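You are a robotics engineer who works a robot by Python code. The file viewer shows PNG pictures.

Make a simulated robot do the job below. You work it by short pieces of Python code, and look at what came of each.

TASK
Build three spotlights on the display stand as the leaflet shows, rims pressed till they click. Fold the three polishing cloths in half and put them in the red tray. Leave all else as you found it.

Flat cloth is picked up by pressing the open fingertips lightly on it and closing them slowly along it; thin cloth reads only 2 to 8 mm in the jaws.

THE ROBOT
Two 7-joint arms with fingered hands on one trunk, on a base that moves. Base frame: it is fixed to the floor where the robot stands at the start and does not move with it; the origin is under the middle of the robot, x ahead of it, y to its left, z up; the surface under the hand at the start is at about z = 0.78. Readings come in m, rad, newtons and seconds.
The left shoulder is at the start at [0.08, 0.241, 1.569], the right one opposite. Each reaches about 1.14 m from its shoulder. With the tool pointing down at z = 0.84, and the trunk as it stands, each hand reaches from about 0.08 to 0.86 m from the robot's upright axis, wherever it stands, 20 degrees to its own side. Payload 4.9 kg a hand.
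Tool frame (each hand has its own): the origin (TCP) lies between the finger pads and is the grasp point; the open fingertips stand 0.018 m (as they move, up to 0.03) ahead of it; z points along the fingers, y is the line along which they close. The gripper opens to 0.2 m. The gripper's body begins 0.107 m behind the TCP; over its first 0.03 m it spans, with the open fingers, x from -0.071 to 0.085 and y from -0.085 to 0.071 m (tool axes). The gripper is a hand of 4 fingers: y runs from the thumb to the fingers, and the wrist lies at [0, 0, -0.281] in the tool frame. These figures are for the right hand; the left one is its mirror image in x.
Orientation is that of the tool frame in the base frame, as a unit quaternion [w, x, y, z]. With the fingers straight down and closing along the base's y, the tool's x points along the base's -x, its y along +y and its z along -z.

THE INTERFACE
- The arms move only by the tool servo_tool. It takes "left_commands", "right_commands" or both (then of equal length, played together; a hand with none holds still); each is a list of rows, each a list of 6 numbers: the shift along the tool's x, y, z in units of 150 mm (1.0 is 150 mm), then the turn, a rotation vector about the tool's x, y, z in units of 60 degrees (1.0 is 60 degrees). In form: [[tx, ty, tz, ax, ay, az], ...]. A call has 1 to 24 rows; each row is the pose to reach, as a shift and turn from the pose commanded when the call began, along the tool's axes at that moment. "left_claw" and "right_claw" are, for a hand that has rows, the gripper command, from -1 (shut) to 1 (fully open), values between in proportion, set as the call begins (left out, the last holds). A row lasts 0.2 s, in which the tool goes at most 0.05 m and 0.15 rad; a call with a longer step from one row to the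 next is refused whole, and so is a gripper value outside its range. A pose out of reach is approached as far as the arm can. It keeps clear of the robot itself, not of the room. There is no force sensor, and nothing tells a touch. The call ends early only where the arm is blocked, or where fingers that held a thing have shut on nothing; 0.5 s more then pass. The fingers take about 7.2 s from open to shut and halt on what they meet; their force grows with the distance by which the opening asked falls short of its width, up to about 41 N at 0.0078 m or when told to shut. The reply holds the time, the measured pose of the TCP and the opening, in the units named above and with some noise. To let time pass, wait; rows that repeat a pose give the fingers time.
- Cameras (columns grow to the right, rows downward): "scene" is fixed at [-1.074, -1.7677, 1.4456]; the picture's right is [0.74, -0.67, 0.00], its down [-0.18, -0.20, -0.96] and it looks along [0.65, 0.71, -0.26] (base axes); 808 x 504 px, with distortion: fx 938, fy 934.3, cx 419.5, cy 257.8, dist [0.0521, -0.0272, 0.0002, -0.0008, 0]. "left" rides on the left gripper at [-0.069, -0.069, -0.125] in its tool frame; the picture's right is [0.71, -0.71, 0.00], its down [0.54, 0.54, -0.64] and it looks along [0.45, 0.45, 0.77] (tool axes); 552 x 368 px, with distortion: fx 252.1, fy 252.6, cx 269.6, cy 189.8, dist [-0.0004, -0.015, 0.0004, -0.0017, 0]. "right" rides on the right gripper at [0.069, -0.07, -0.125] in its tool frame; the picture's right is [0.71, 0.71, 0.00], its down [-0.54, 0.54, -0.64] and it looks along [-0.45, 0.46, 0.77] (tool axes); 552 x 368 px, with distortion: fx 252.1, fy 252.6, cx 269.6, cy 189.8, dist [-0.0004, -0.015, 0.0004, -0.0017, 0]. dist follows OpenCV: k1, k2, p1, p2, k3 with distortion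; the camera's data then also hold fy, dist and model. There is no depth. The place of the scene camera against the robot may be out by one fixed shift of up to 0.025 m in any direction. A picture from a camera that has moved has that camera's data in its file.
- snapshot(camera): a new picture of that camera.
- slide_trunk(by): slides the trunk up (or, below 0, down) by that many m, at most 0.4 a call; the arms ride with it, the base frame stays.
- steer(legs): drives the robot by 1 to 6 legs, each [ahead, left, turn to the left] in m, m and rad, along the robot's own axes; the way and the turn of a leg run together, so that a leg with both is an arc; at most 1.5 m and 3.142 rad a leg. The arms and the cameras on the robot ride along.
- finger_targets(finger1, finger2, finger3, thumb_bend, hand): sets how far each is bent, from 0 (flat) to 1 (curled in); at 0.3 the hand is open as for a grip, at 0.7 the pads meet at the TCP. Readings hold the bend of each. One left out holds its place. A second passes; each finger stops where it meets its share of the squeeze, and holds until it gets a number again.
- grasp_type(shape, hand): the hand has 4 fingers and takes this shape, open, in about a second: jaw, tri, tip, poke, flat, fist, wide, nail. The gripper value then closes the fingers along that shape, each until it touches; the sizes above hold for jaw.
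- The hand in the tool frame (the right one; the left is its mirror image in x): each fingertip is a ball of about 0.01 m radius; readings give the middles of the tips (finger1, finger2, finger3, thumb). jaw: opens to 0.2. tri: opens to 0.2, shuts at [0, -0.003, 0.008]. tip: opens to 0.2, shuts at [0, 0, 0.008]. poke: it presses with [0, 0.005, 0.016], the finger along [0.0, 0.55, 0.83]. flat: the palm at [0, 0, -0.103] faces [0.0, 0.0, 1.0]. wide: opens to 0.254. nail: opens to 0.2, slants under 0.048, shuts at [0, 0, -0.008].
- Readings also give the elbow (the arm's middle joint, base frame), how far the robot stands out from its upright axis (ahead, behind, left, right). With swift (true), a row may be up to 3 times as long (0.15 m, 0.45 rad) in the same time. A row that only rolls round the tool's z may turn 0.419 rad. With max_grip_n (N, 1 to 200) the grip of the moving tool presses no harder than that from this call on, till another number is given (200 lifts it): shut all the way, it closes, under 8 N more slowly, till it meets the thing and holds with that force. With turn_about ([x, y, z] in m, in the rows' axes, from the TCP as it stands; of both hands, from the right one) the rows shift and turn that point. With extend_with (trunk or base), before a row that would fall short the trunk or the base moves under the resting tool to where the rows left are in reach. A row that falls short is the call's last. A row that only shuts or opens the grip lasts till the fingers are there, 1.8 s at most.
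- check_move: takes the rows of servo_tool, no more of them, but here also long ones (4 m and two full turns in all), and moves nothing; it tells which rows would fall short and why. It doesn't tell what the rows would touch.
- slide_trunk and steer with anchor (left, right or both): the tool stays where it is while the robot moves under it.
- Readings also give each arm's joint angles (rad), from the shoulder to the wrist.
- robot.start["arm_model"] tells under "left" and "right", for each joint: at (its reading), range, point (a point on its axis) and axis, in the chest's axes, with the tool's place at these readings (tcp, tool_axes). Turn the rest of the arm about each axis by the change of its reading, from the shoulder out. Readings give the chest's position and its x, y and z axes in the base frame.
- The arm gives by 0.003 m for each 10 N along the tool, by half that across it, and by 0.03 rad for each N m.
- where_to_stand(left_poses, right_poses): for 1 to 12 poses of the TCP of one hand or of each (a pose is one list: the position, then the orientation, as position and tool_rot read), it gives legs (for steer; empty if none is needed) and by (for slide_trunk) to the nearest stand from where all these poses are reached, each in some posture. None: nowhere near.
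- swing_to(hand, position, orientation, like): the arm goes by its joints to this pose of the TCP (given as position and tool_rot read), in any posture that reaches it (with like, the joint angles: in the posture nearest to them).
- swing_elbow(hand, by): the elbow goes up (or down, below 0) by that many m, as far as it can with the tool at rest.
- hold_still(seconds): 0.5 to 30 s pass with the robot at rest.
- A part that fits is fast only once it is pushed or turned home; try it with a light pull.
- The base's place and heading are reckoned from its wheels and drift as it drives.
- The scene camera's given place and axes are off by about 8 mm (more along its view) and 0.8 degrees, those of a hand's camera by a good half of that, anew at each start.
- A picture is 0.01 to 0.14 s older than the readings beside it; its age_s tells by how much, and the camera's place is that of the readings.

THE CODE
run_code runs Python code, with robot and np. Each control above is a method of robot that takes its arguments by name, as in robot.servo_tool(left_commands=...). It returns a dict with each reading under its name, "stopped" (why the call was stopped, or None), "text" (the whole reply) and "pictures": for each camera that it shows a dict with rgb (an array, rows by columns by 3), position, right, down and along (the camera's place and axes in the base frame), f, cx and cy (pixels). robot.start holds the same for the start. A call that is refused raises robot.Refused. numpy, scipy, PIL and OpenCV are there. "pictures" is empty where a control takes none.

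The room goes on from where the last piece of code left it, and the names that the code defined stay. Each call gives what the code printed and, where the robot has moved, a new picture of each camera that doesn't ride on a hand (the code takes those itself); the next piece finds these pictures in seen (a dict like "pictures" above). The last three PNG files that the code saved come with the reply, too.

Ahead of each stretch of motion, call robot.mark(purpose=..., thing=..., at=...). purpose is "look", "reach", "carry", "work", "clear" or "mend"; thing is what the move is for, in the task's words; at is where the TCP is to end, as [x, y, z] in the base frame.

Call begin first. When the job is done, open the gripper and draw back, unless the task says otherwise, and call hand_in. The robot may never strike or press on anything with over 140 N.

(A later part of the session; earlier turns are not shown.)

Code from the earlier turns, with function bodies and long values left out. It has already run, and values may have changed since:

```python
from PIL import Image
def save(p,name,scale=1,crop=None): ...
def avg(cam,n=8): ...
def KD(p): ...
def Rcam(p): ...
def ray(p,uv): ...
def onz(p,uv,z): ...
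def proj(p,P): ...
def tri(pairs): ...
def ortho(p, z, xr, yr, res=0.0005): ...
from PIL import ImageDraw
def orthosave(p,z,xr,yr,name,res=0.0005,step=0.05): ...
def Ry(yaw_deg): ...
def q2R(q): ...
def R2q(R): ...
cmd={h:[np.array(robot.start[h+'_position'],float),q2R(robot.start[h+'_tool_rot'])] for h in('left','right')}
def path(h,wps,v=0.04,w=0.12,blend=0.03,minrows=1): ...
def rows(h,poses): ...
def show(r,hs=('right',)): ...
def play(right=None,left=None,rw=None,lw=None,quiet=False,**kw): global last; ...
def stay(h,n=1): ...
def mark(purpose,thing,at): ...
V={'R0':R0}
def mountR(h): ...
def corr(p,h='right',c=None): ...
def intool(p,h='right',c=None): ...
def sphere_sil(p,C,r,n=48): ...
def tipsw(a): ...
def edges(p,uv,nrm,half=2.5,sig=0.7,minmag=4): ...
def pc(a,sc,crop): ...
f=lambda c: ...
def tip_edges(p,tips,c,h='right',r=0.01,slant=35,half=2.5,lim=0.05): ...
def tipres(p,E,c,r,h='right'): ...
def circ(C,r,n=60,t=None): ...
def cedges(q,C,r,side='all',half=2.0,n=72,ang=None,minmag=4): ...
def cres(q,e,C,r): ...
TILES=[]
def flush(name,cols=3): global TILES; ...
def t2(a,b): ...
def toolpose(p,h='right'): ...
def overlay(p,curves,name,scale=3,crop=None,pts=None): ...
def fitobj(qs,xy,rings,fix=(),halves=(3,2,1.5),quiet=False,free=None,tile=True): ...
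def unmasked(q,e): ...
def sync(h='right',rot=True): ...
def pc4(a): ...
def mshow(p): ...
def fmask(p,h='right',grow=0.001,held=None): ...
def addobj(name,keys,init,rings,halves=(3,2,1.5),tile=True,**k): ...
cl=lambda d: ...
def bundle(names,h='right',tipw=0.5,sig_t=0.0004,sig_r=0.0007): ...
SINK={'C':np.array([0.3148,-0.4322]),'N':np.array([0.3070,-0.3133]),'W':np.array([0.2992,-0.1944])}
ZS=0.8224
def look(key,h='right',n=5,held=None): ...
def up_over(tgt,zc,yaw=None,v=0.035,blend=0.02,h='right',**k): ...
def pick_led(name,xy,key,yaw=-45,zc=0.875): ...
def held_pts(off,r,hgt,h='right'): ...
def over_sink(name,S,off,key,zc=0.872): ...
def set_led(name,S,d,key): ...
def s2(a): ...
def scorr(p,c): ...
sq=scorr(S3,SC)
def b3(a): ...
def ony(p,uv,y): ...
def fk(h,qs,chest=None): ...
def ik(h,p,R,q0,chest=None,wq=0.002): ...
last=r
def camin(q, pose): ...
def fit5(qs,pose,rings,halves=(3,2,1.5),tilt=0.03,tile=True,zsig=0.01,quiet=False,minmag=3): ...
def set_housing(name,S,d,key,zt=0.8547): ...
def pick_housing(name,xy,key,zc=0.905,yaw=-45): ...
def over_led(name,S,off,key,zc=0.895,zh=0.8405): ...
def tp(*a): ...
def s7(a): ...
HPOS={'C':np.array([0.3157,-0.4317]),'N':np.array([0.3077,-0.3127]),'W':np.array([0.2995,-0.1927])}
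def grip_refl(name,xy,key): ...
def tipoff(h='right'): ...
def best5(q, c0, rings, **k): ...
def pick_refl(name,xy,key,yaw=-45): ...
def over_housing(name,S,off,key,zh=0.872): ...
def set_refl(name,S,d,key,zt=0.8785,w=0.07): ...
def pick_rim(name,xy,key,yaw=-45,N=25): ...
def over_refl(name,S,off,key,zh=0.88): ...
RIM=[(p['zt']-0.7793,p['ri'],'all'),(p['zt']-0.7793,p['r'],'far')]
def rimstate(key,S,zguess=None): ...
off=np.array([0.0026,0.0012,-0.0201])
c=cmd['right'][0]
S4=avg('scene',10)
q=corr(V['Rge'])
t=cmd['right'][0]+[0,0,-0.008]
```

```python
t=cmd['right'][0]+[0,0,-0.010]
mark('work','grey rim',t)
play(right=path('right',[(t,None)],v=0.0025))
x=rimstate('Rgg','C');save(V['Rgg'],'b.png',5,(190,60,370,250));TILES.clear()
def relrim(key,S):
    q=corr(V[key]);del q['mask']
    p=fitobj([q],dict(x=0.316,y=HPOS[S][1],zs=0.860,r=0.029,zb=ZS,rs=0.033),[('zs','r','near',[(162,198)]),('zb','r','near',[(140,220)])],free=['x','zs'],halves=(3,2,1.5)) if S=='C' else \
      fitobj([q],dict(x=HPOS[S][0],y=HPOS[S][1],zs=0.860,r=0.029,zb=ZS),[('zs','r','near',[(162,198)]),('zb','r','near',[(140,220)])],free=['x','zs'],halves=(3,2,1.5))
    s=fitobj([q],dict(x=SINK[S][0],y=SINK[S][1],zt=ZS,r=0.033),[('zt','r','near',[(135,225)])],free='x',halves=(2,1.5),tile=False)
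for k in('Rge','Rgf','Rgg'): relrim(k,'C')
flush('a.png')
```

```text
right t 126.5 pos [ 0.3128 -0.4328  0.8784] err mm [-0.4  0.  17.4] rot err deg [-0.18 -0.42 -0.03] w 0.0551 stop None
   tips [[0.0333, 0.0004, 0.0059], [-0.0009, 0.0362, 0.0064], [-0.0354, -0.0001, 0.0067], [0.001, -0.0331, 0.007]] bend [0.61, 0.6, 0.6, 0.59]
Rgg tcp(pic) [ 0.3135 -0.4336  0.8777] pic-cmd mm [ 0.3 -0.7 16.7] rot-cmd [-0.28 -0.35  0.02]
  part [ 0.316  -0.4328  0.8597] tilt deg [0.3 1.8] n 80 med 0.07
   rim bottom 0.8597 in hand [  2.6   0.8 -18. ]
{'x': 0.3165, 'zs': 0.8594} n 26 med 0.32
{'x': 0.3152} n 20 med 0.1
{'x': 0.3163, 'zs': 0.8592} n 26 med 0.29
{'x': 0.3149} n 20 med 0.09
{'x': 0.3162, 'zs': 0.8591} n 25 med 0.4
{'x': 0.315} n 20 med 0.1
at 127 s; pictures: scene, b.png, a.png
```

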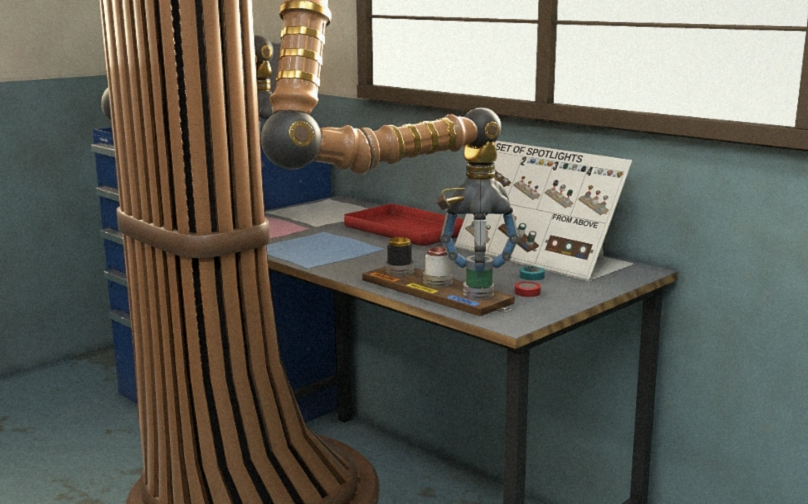

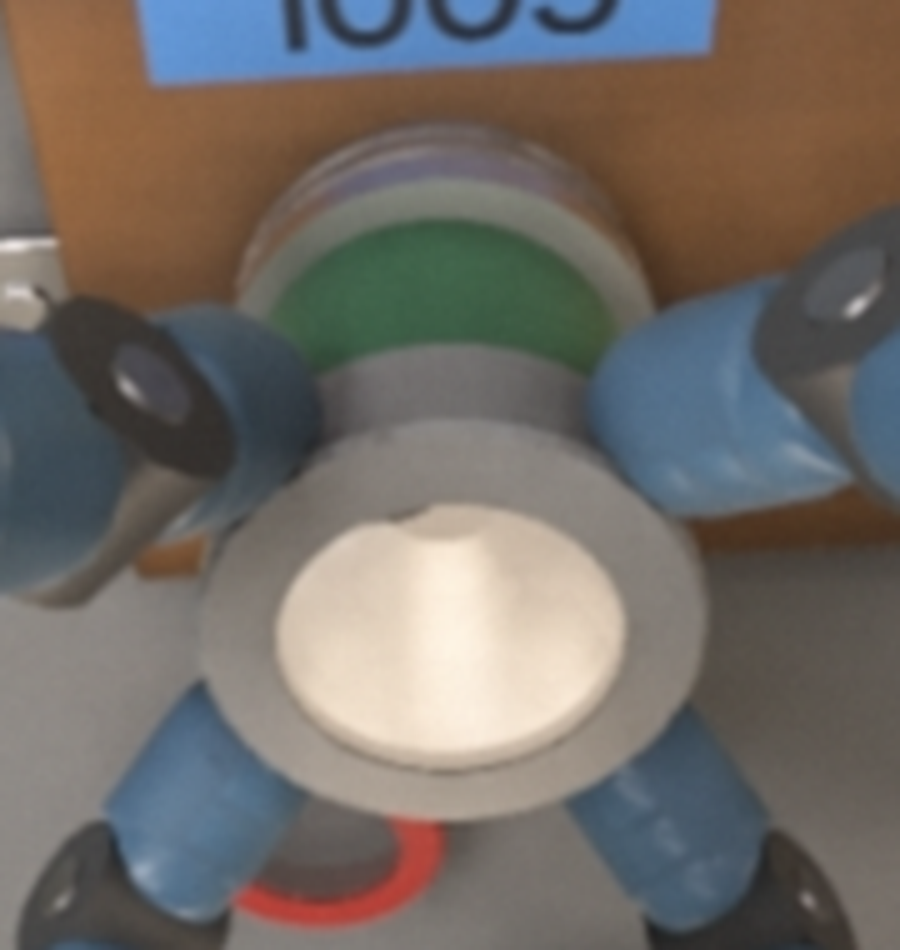

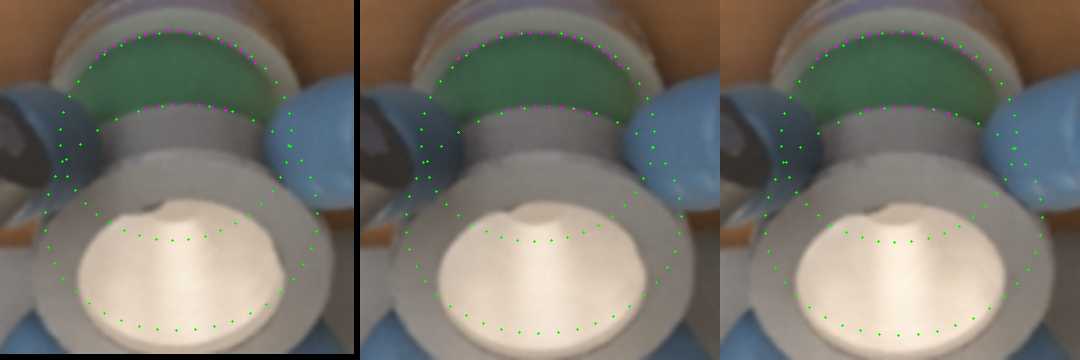

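```python
t=cmd['right'][0].copy();t[2]=0.8838
mark('work','grey rim',t)
play(right=path('right',[(t,None)],v=0.006))
x=rimstate('Rgh','C');save(V['Rgh'],'b.png',5,(190,60,370,250));TILES.clear()
relrim('Rgh','C');flush('a.png')
S5=avg('scene',10);save(S5,'c.png',10,(380,235,510,305))
```

```text
right t 128.0 pos [ 0.3123 -0.4327  0.8844] err mm [-0.9  0.1  0.6] rot err deg [ 0.11 -0.04  0.08] w 0.0548 stop None
   tips [[0.0338, -0.0003, 0.0073], [-0.0009, 0.0362, 0.0064], [-0.0354, -0.0001, 0.0067], [0.001, -0.0331, 0.007]] bend [0.61, 0.6, 0.6, 0.59]
Rgh tcp(pic) [ 0.3131 -0.4332  0.8839] pic-cmd mm [-0.1 -0.4  0.1] rot-cmd [ 0.07 -0.1   0.06]
  part [ 0.3154 -0.4322  0.8649] tilt deg [0.9 2. ] n 92 med 0.12
   rim bottom 0.8649 in hand [  2.3   1.  -19. ]
{'x': 0.3176, 'zs': 0.8601} n 26 med 0.12
{'x': 0.3151} n 20 med 0.1
at 128 s; pictures: scene, b.png, a.png, c.png
```

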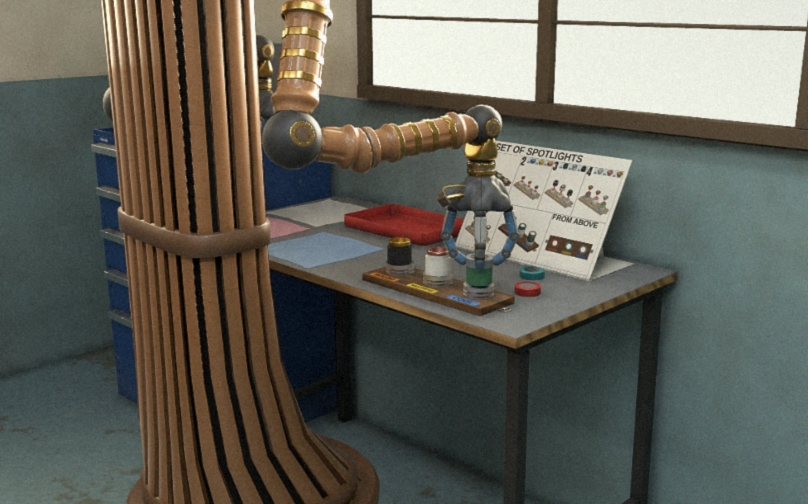

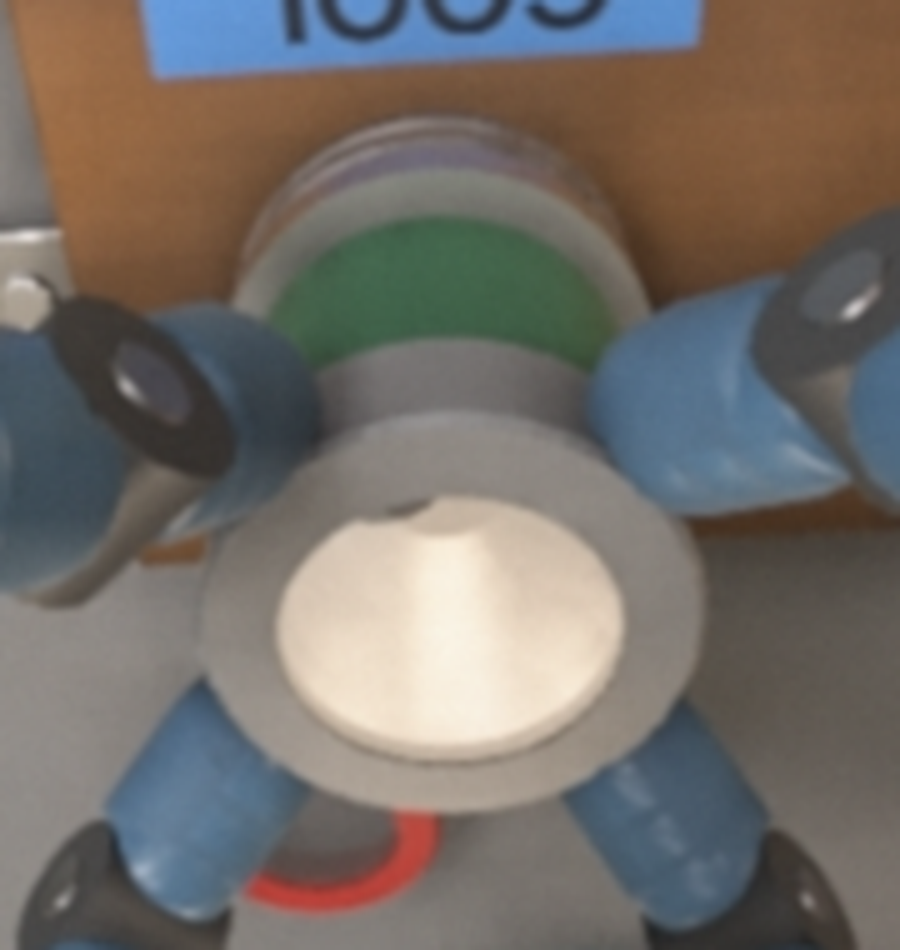

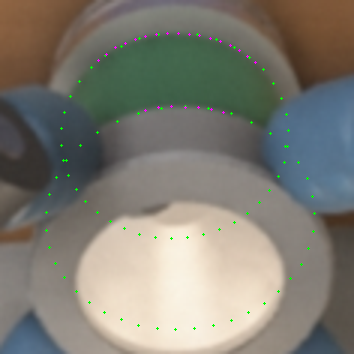

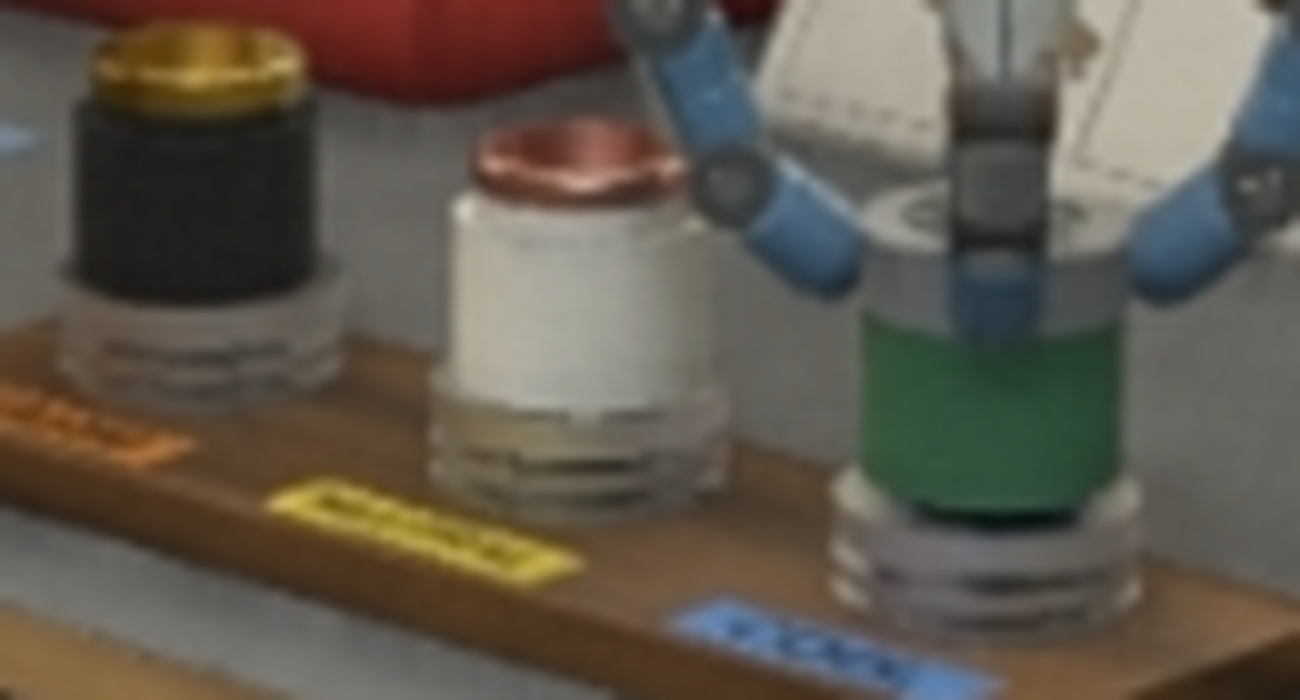

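```python
def seat_release(name,S,key,z=0.8788):
    t=cmd['right'][0].copy();t[2]=z
    play(right=path('right',[(t,None)],v=0.003),quiet=True)
    mark('clear',name,t)
    play(right=stay('right'),rw=0.078)
    x=rimstate(key,S,0.861);save(V[key],'b.png',4,(190,60,370,250));relrim(key,S);return x
x=seat_release('grey rim','C','Rgi')
assert abs(x[2]-0.861)<0.0025
TILES.clear()
HPOS['N']=np.array([0.3086,-0.3131])
try:
    off=pick_rim('teal rim',np.array([0.5436,-0.3838]),'Rt')
    off,x=over_refl('teal rim','N',off,'Rtd',zh=0.879)
finally: flush('a.png')
overlay(corr(V['Rtd']),[circ([*HPOS['N'],0.8613],0.029),circ([*HPOS['N'],ZS],0.029)],'c.png',5,(190,60,370,250));
```

```text
right t 130.1 pos [ 0.3129 -0.4327  0.8798] err mm [-0.3  0.1  1. ] rot err deg [ 0.11 -0.04  0.08] w 0.0782 stop None
   tips [[0.0483, 0.0006, 0.0074], [-0.0002, 0.0485, 0.0083], [-0.0481, -0.0001, 0.0079], [-0.0005, -0.049, 0.0077]] bend [0.54, 0.54, 0.54, 0.54]
Rgi tcp(pic) [ 0.3135 -0.4334  0.8792] pic-cmd mm [ 0.4 -0.5  0.4] rot-cmd [ 0.07 -0.07  0.04]
  part [ 0.3155 -0.4325  0.8618] tilt deg [-0.1  0.4] n 91 med 0.12
   rim bottom 0.8618 in hand [  2.    0.8 -17.5]
{'x': 0.3162, 'zs': 0.859} n 26 med 0.21
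{'x': 0.315} n 20 med 0.12
Rta tcp(pic) [ 0.5439 -0.3831  0.8326] pic-cmd mm [ 0.3  0.7 -0.4] rot-cmd [0.05 0.04 0.  ]
  part [ 0.5444 -0.384   0.7794] tilt deg [-0.  0.] n 116 med 0.19
Rtb tcp(pic) [ 0.5451 -0.3839  0.7993] pic-cmd mm [0.7 0.1 0.1] rot-cmd [ 0.06 -0.03  0.03]
  part [ 0.5442 -0.3841  0.7794] tilt deg [-0.   0.5] n 118 med 0.19
right t 135.7 pos [ 0.5443 -0.3831  0.8001] err mm [-0.1  0.9  0.9] rot err deg [ 0.11 -0.04 -0.03] w 0.0542 stop None
   tips [[0.0357, 0.0007, 0.0076], [-0.0003, 0.0349, 0.0072], [-0.035, 0.0003, 0.0081], [-0.0001, -0.0364, 0.0071]] bend [0.6, 0.6, 0.6, 0.59]
Rtc tcp(pic) [ 0.545  -0.3837  0.7993] pic-cmd mm [0.6 0.3 0.1] rot-cmd [ 0.05 -0.04  0.03]
  part [ 0.5449 -0.3839  0.7809] tilt deg [0.1 0.3] n 113 med 0.23
[-4.50226141e-05 -1.42697369e-04 -1.83370799e-02] [-7.77817459e-04 -2.82842712e-04 -1.26764008e-19]
Rtd tcp(pic) [ 0.3089 -0.3133  0.8972] pic-cmd mm [ 0.3 -0.4 -0.1] rot-cmd [ 0.09 -0.07  0.05]
  part [ 0.3093 -0.3133  0.8781] tilt deg [0.2 0.2] n 114 med 0.25
off [ 4.06807417e-04  1.65442911e-05 -1.91181935e-02] target-part mm [-0.7  0.2]
at 139 s; pictures: scene, b.png, a.png, c.png
```

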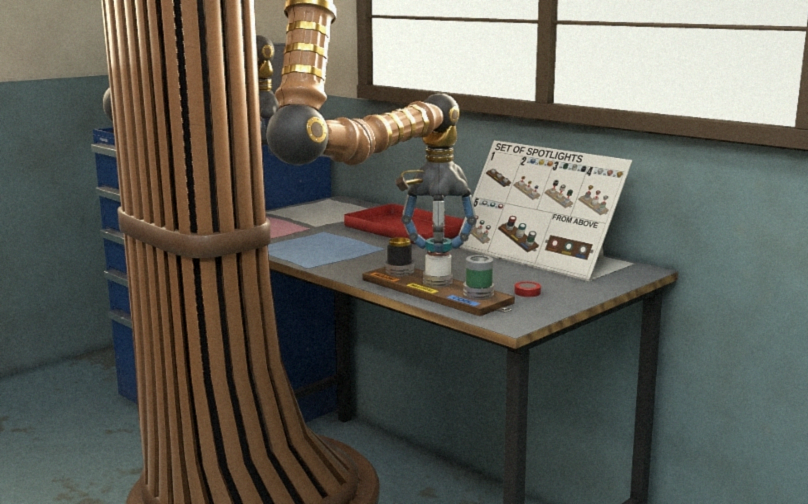

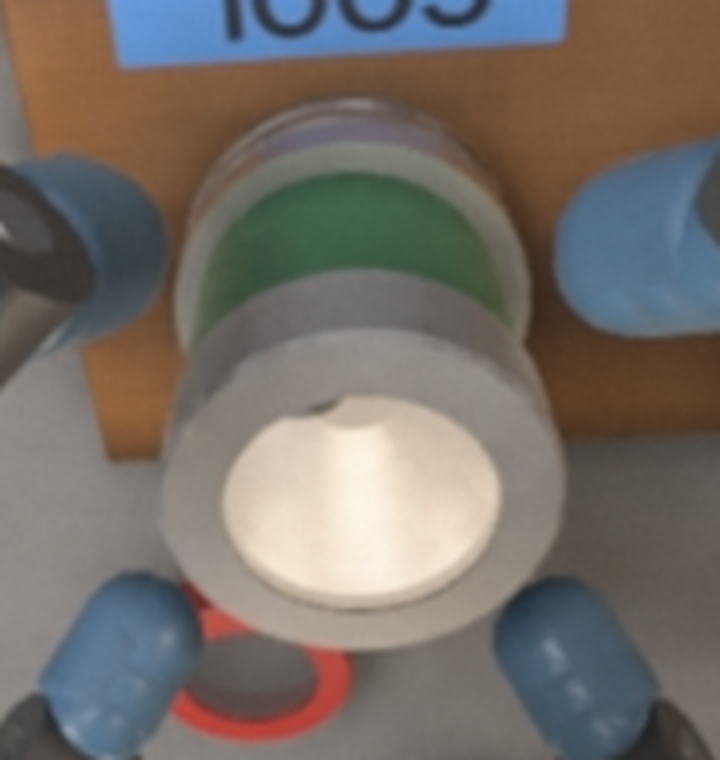

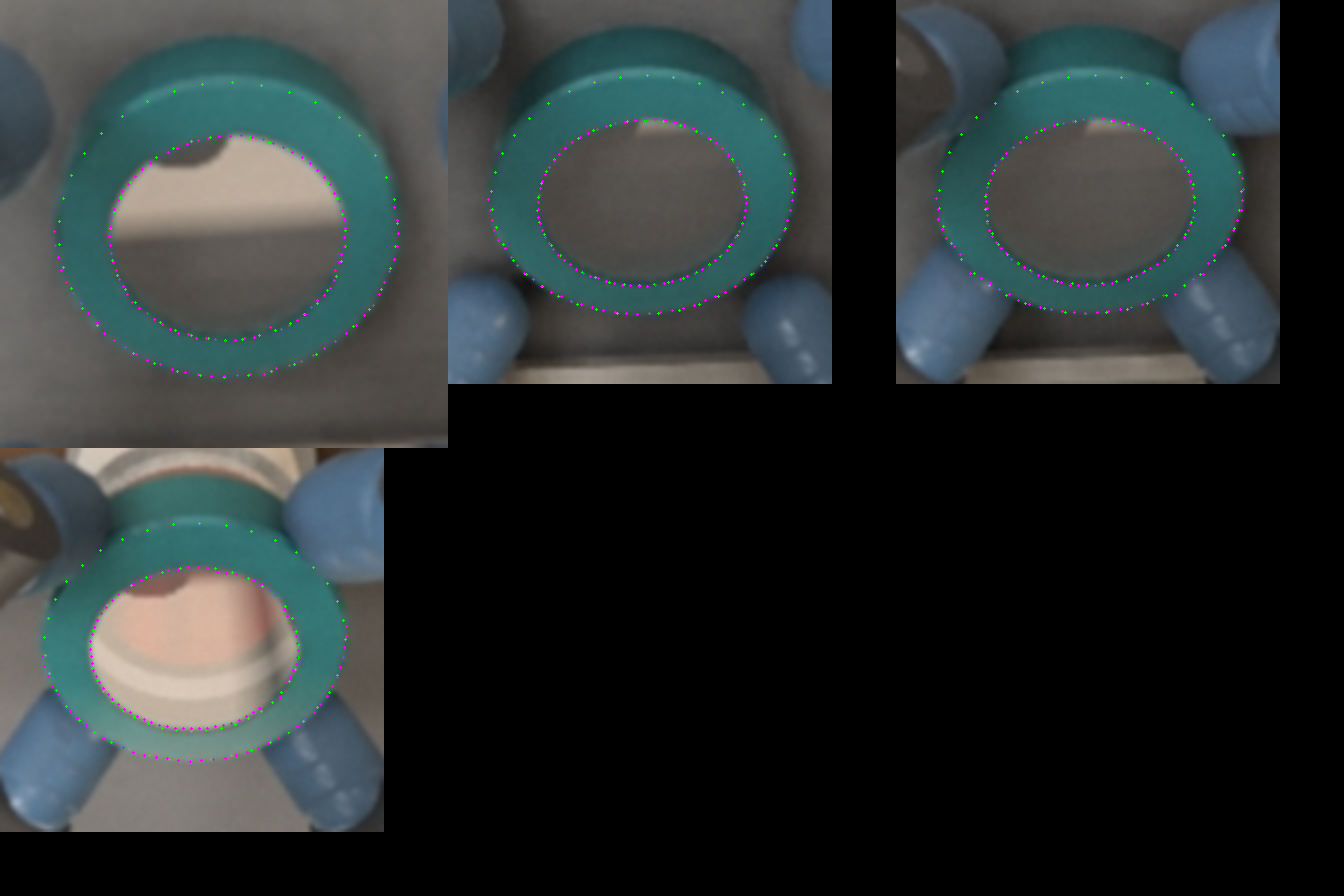

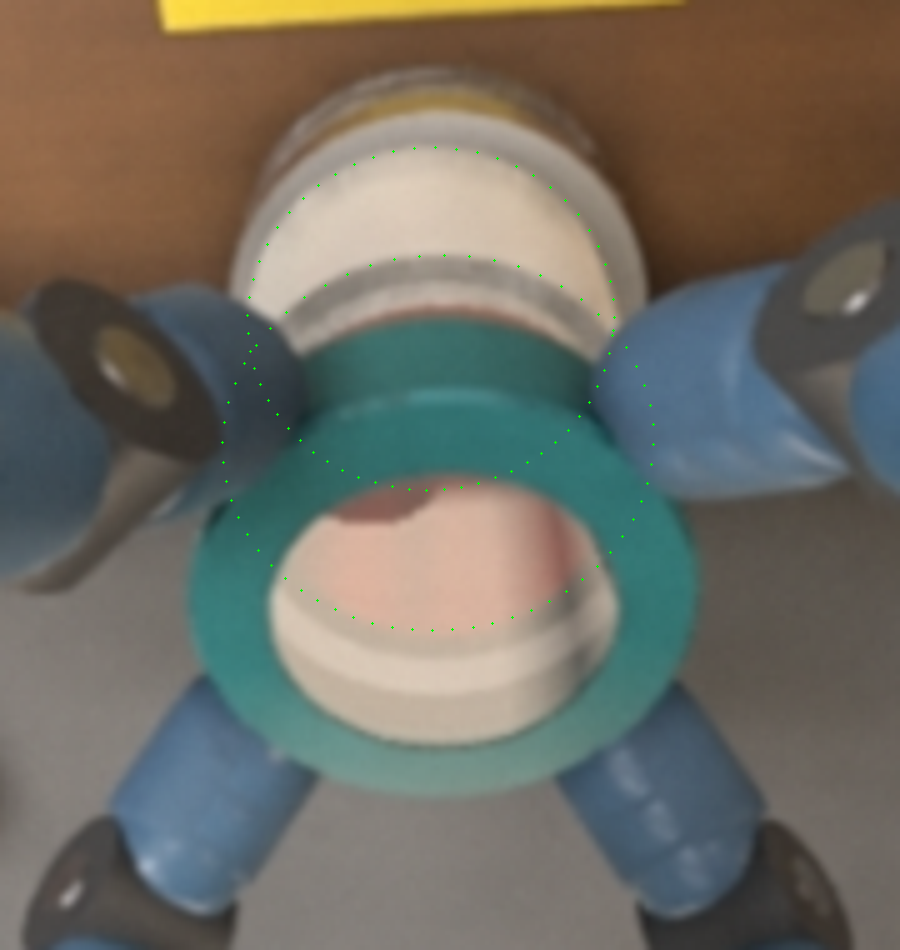

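```python
def press_rim(name,S,d,key):
    c=cmd['right'][0];t=c+np.r_[d,0];t[2]=0.8790
    mark('work',name,t)
    play(right=path('right',[([t[0],t[1],c[2]-0.002],Ry(-45)),(t,None)],v=0.005,blend=0.001),rw=0.0,max_grip_n=41,quiet=True)
    x=rimstate(key+'e',S);T=toolpose(V[key+'e'])[0]
    assert T[2]<0.8835 and x[2]<0.8645 and np.hypot(*(x[:2]-HPOS[S]))<0.002
    t=t.copy();t[2]=0.8625
    play(right=path('right',[(t,None)],v=0.004),quiet=True)
    x=rimstate(key+'g',S);relrim(key+'g',S);Sa=avg('scene',8)
    t=t.copy();t[2]=0.8838
    play(right=path('right',[(t,None)],v=0.007),quiet=True)
    x=rimstate(key+'h',S);relrim(key+'h',S);Sb=avg('scene',8)
    u,v=proj(sq,[*HPOS[S],0.85]).astype(int);cr=(u-30,v-28,u+30,v+30)
    im=Image.new('RGB',(1200,580))
    for i,s_ in enumerate((Sa,Sb)): im.paste(Image.fromarray(s_['rgb']).crop(cr).resize((600,580),Image.BICUBIC),(600*i,0))
    im.save('c.png')
try: press_rim('teal rim','N',[-0.0009,0.0002],'Rt')
finally: flush('a.png')
```

```text
Rte tcp(pic) [ 0.3079 -0.3132  0.8811] pic-cmd mm [ 0.2 -0.4  2.1] rot-cmd [ 0.1  -0.1   0.04]
  part [ 0.3087 -0.313   0.8623] tilt deg [0.4 0.3] n 108 med 0.22
   rim bottom 0.8623 in hand [  0.8   0.2 -18.8]
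Rtg tcp(pic) [ 0.3073 -0.313   0.8782] pic-cmd mm [-0.5 -0.2 15.7] rot-cmd [-0.04 -0.37  0.07]
  part [ 0.3085 -0.3127  0.8609] tilt deg [0.1 0.2] n 105 med 0.19
   rim bottom 0.8609 in hand [  1.2   0.3 -17.3]
{'x': 0.3088, 'zs': 0.8592} n 26 med 0.19
{'x': 0.3072} n 20 med 0.25
Rth tcp(pic) [ 0.3074 -0.3127  0.8841] pic-cmd mm [-0.3  0.   0.3] rot-cmd [ 0.09 -0.07  0.03]
  part [ 0.3087 -0.3125  0.8655] tilt deg [0.1 0.6] n 106 med 0.18
   rim bottom 0.8655 in hand [  1.2   0.3 -18.6]
{'x': 0.3103, 'zs': 0.8611} n 26 med 0.3
{'x': 0.3073} n 20 med 0.6
at 143 s; pictures: scene, c.png, a.png
```

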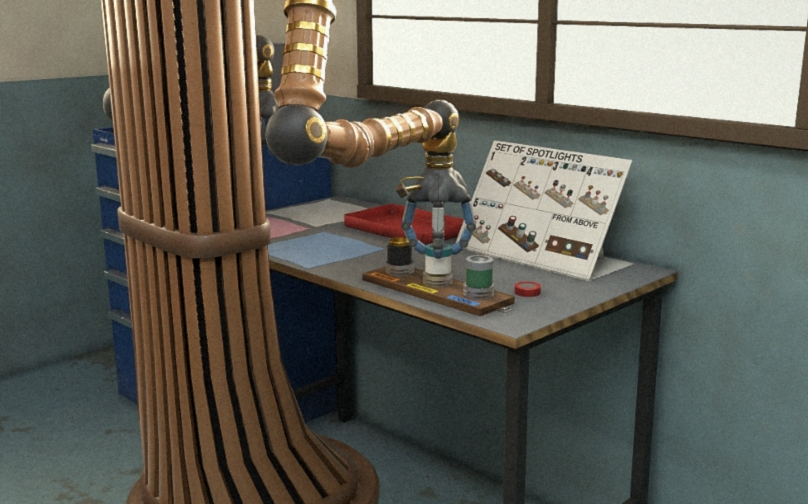

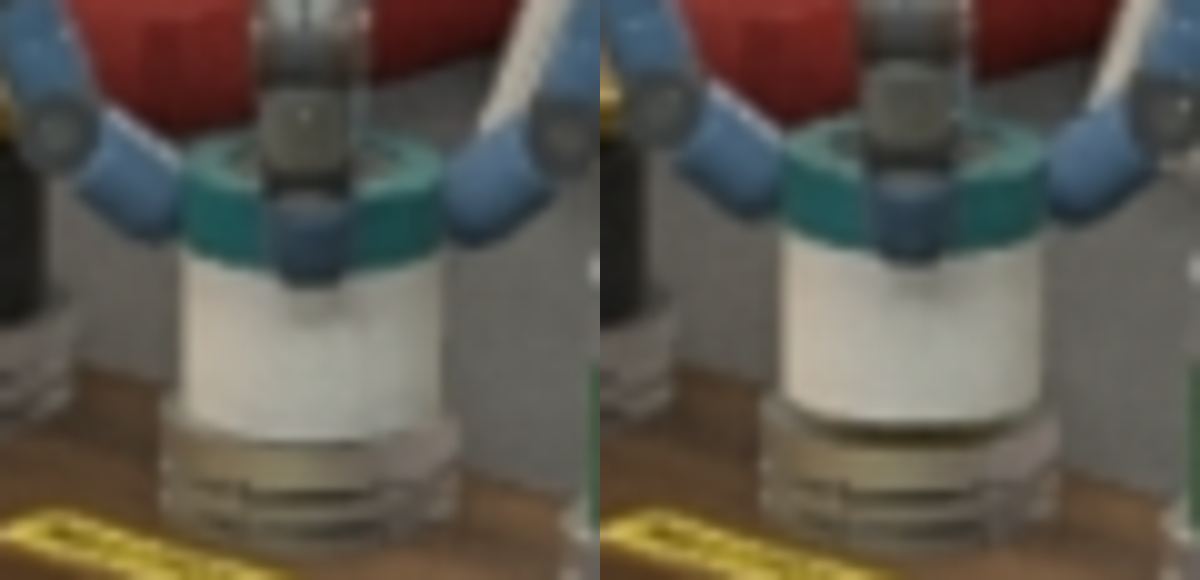

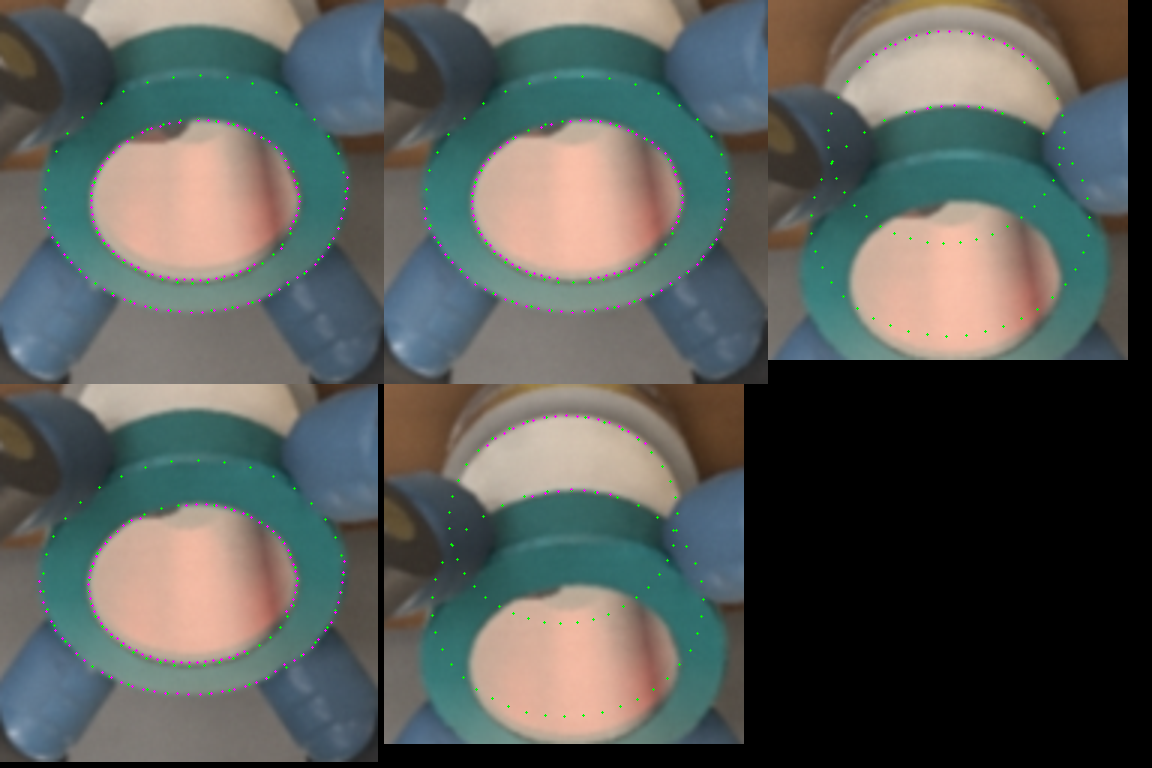

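```python
x=seat_release('teal rim','N','Rti')
assert abs(x[2]-0.861)<0.0025
TILES.clear()
HPOS['W']=np.array([0.2996,-0.1929])
try:
    off=pick_rim('red rim',np.array([0.4455,-0.4569]),'Rr')
    off,x=over_refl('red rim','W',off,'Rrd',zh=0.879)
finally: flush('a.png')
overlay(corr(V['Rrd']),[circ([*HPOS['W'],0.8613],0.029),circ([*HPOS['W'],ZS],0.029)],'c.png',5,(190,60,370,250));
```

```text
right t 145.0 pos [ 0.3068 -0.3128  0.8797] err mm [-0.9 -0.   0.9] rot err deg [ 0.11 -0.04  0.08] w 0.0792 stop None
   tips [[0.0482, -0.0001, 0.0081], [-0.0002, 0.0485, 0.0078], [-0.0489, -0.0001, 0.0083], [0.0, -0.0491, 0.0076]] bend [0.54, 0.54, 0.54, 0.54]
Rti tcp(pic) [ 0.3076 -0.3135  0.879 ] pic-cmd mm [-0.1 -0.7  0.2] rot-cmd [ 0.09 -0.07  0.03]
  part [ 0.3088 -0.3129  0.8613] tilt deg [-0.1  0.4] n 109 med 0.18
   rim bottom 0.8613 in hand [  1.2   0.5 -17.7]
{'x': 0.3094, 'zs': 0.8592} n 26 med 0.09
{'x': 0.3075} n 20 med 0.19
Rra tcp(pic) [ 0.4454 -0.4572  0.8327] pic-cmd mm [-0.1 -0.3 -0.3] rot-cmd [ 0.05 -0.01  0.04]
  part [ 0.4453 -0.4573  0.7793] tilt deg [-0.  0.] n 116 med 0.11
Rrb tcp(pic) [ 0.4463 -0.4576  0.7994] pic-cmd mm [ 1.  -0.3  0.2] rot-cmd [ 0.04 -0.06  0.06]
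  part [ 0.4452 -0.457   0.7803] tilt deg [-0.   0.7] n 108 med 0.11
right t 150.9 pos [ 0.4451 -0.4571  0.7996] err mm [-0.2  0.2  0.4] rot err deg [ 0.11 -0.04  0.08] w 0.0558 stop None
   tips [[0.0356, 0.0005, 0.0082], [-0.0006, 0.0335, 0.0069], [-0.0348, -0.0001, 0.0082], [-0.0008, -0.036, 0.0066]] bend [0.6, 0.61, 0.6, 0.58]
Rrc tcp(pic) [ 0.4458 -0.4576  0.799 ] pic-cmd mm [ 0.5 -0.3 -0.2] rot-cmd [ 0.08 -0.05  0.05]
  part [ 0.4455 -0.4584  0.7808] tilt deg [0.3 0.3] n 103 med 0.13
[-0.00029631 -0.00072395 -0.01815275] [-1.16672619e-03 -6.01040764e-04 -2.45310078e-19]
Rrd tcp(pic) [ 0.2996 -0.1925  0.8972] pic-cmd mm [-0.3 -0.3  0. ] rot-cmd [ 0.05 -0.05  0.02]
  part [ 0.2993 -0.1931  0.8791] tilt deg [0.1 0.5] n 114 med 0.19
off [-0.00034576 -0.00059756 -0.0181323 ] target-part mm [0.3 0.2]
at 154 s; pictures: scene, b.png, a.png, c.png
```

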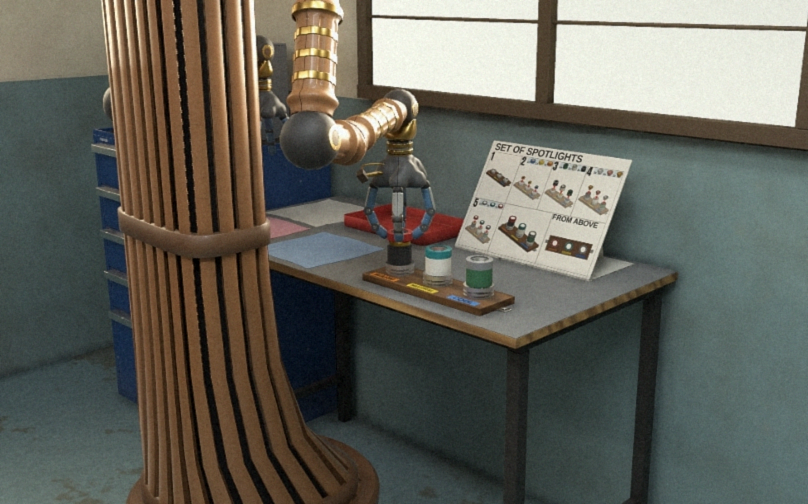

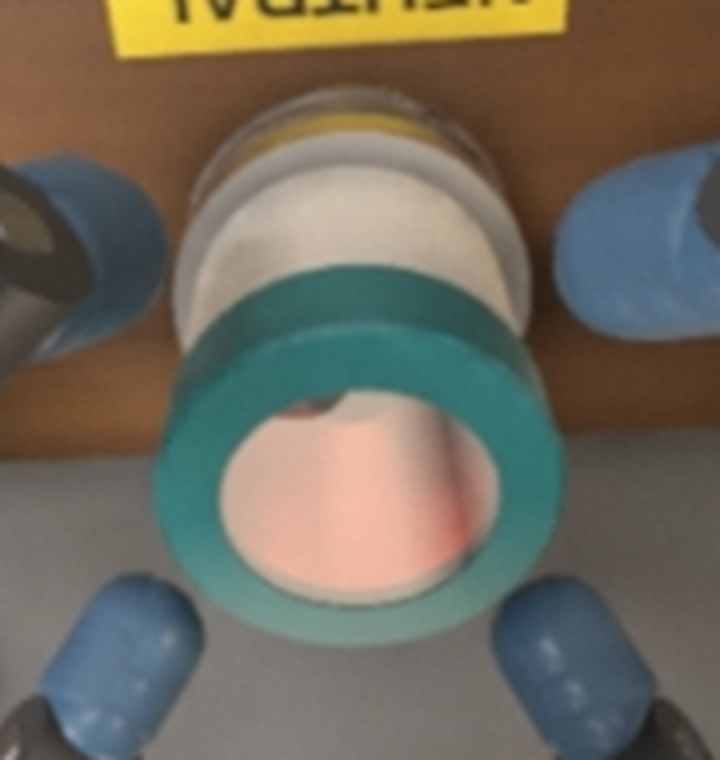

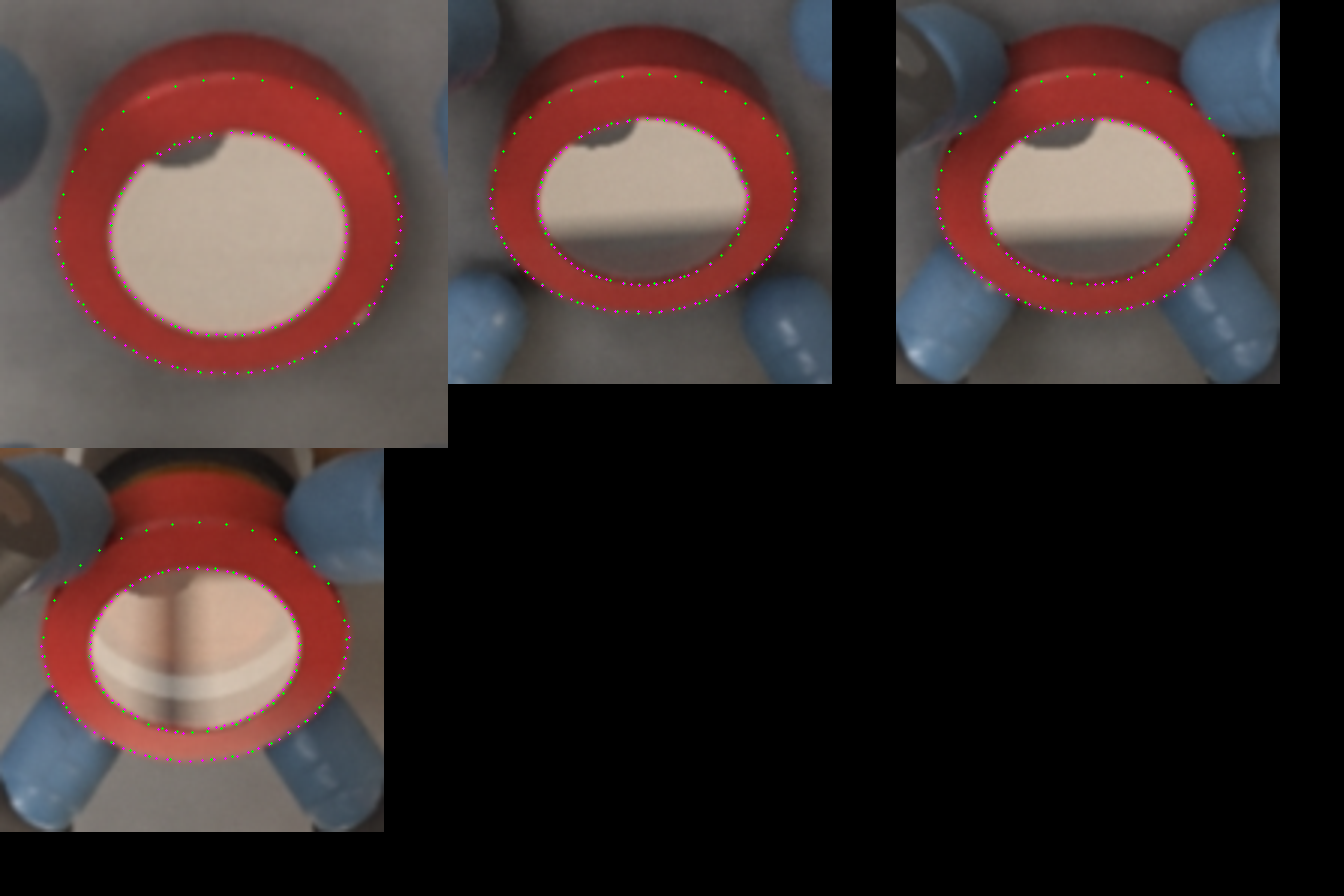

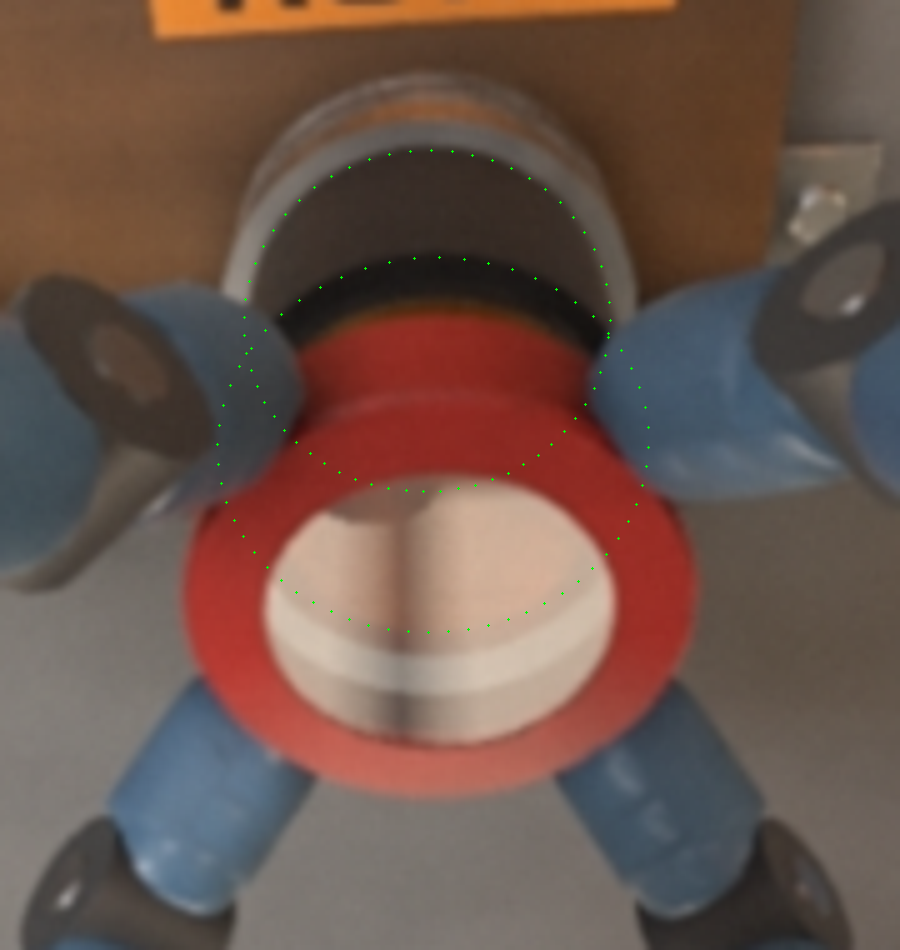

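```python
try: press_rim('red rim','W',[-0.0003,0.0003],'Rr')
finally: flush('a.png')
```

```text
Rre tcp(pic) [ 0.2995 -0.1925  0.8806] pic-cmd mm [-0.1 -0.6  1.6] rot-cmd [ 0.08 -0.02  0.04]
  part [ 0.2997 -0.1928  0.8624] tilt deg [-0.2  0.1] n 110 med 0.21
   rim bottom 0.8624 in hand [  0.2  -0.3 -18.2]
Rrg tcp(pic) [ 0.2991 -0.1922  0.8778] pic-cmd mm [-0.5 -0.4 15.3] rot-cmd [-0.03 -0.15  0.12]
  part [ 0.299  -0.1928  0.8616] tilt deg [-0.2  0.4] n 113 med 0.11
   rim bottom 0.8616 in hand [ -0.1  -0.5 -16.2]
{'x': 0.2999, 'zs': 0.8583} n 26 med 0.1
{'x': 0.2998} n 20 med 0.29
Rrh tcp(pic) [ 0.2993 -0.1918  0.8843] pic-cmd mm [-0.3  0.1  0.5] rot-cmd [ 0.07 -0.06  0.04]
  part [ 0.2995 -0.1922  0.8666] tilt deg [-0.2  0.2] n 116 med 0.23
   rim bottom 0.8666 in hand [  0.2  -0.4 -17.7]
{'x': 0.3024, 'zs': 0.859} n 26 med 0.29
{'x': 0.2997} n 19 med 0.29
at 158 s; pictures: scene, c.png, a.png
```

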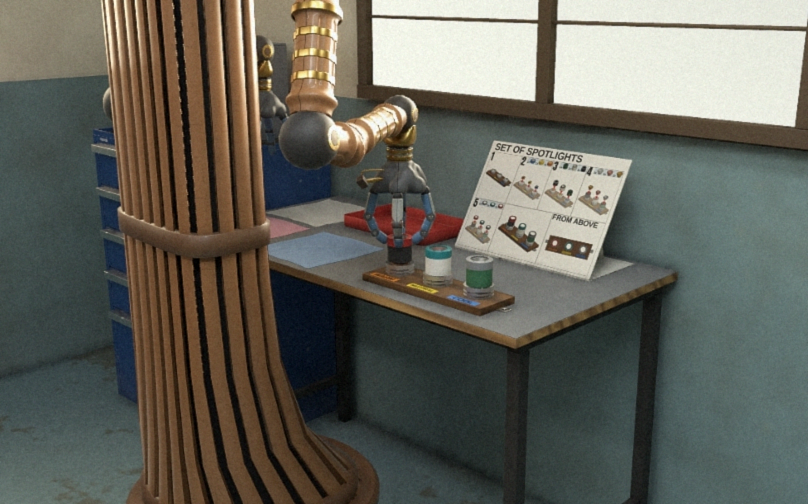

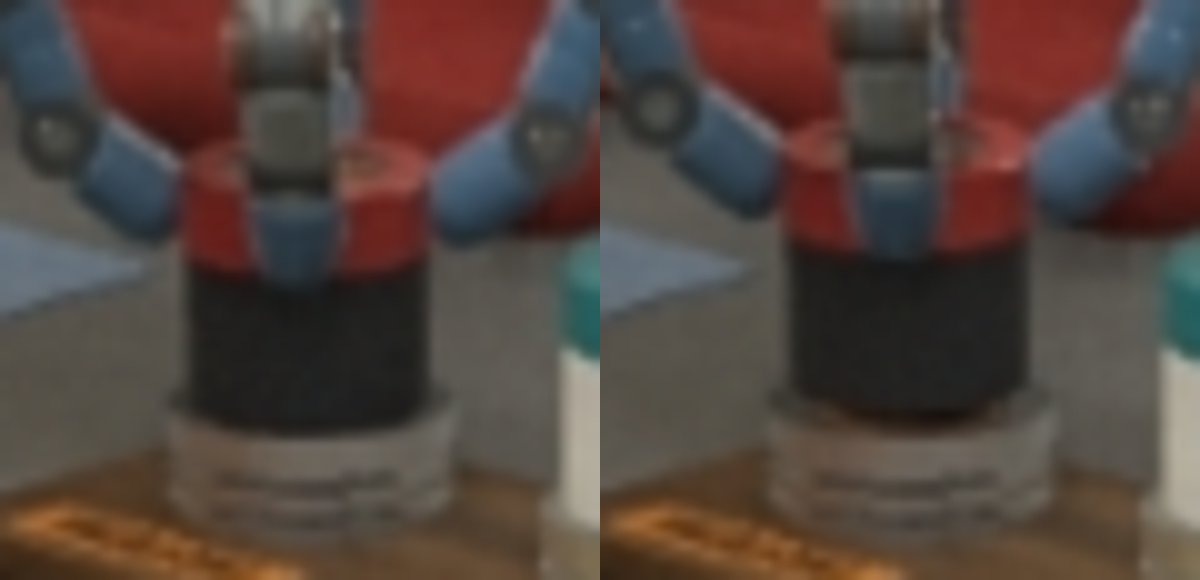

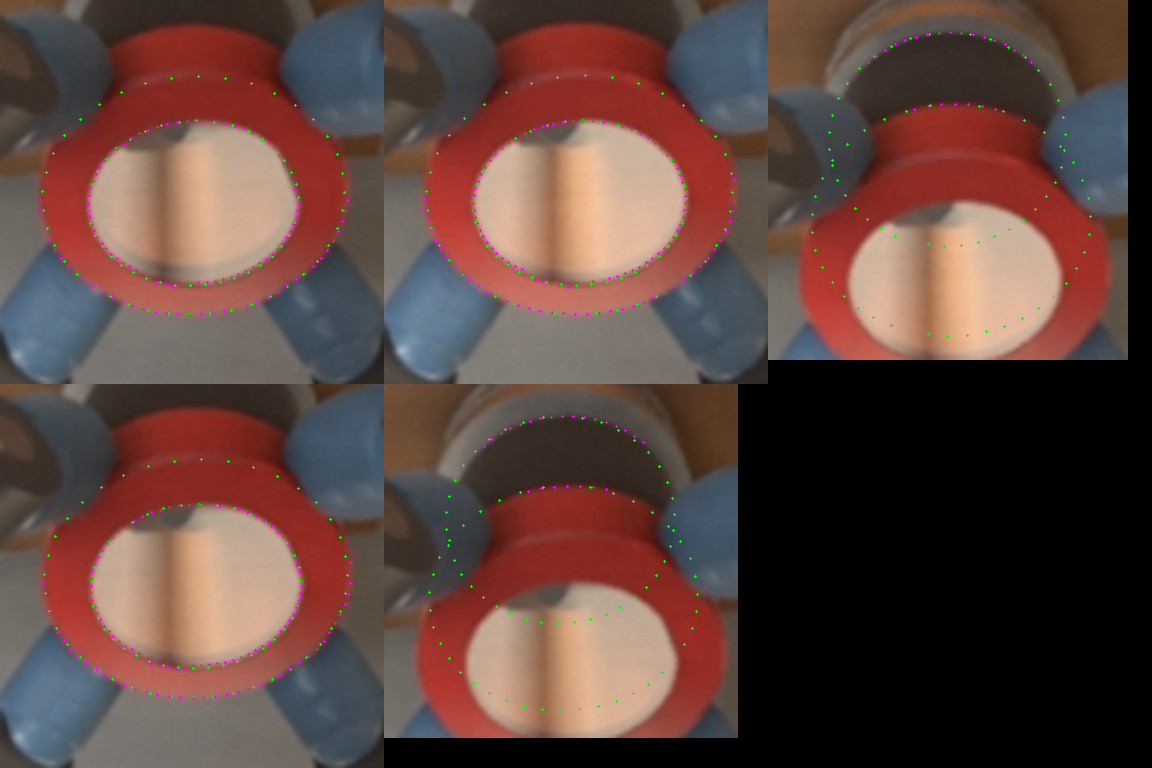

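```python
x=seat_release('red rim','W','Rri',z=0.8785)
TILES.clear()
qL1=look('L2','left')
def orthom(ps,z,xr,yr,name,res=0.0007,step=0.05):
    acc=None
    for p in ps:
        im=ortho(p,z,xr,yr,res).astype(float)
        m=dict(p);m['rgb']=np.repeat((~p['mask'])[...,None].astype(np.uint8)*255,3,2) if 'mask' in p else np.full_like(p['rgb'],255)
        w=ortho(m,z,xr,yr,res)[...,0]>250
        if acc is None: acc=im*w[...,None];have=w
        else: n=w&~have;acc[n]=im[n];have=have|w
    im=Image.fromarray(acc.astype(np.uint8));d=ImageDraw.Draw(im)
    for x in np.arange(np.ceil(xr[0]/step)*step,xr[1],step):
        v=(xr[1]-x)/res; d.text((2,v-5),'%.2f'%x,fill=(255,255,0))
        for y in np.arange(np.ceil(yr[0]/step)*step,yr[1],step):
            u=(yr[1]-y)/res; d.line([(u-3,v),(u+3,v)],fill=(0,255,255)); d.line([(u,v-3),(u,v+3)],fill=(0,255,255))
    for y in np.arange(np.ceil(yr[0]/step)*step,yr[1],step):
        u=(yr[1]-y)/res; d.text((u-12,2),'%.2f'%y,fill=(255,255,0))
    im.save(name)
def bodymask(p):
    m=p['mask'].copy()
    if p.get('hand')=='left': m[278:,:]=True
    q=corr(p,p.get('hand','right'));q['mask']=m;return q
orthom([bodymask(V['L2']),bodymask(V['L0']),sq],0.781,(0.12,0.82),(-0.1,0.72),'a.png')
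print(last['right_joint angles'],last['left_joint angles'])
```

```text
right t 160.8 pos [ 0.2986 -0.1917  0.8797] err mm [-1.   0.2  1.2] rot err deg [ 0.11 -0.04  0.08] w 0.0791 stop None
   tips [[0.049, 0.0003, 0.008], [0.0002, 0.0494, 0.0078], [-0.0498, 0.0006, 0.0085], [-0.0003, -0.0491, 0.0089]] bend [0.55, 0.54, 0.54, 0.54]
Rri tcp(pic) [ 0.2994 -0.1924  0.879 ] pic-cmd mm [-0.2 -0.5  0.5] rot-cmd [ 0.07 -0.06  0.03]
  part [ 0.2999 -0.1924  0.8615] tilt deg [-0.1  0.3] n 111 med 0.15
   rim bottom 0.8615 in hand [  0.4  -0.  -17.5]
{'x': 0.3005, 'zs': 0.8587} n 26 med 0.25
{'x': 0.3} n 20 med 0.3
L2 tcp(pic) [0.3302 0.4112 0.9901] pic-cmd mm [0.2 1.2 0.1] rot-cmd [-0.18  0.12  0.04]
[-0.658, -0.562, 0.239, 2.199, 0.129, -1.646, -0.323] [-0.552, -0.508, 0.827, 2.309, 0.393, -1.923, -0.85]
at 161 s; pictures: scene, b.png, a.png
```

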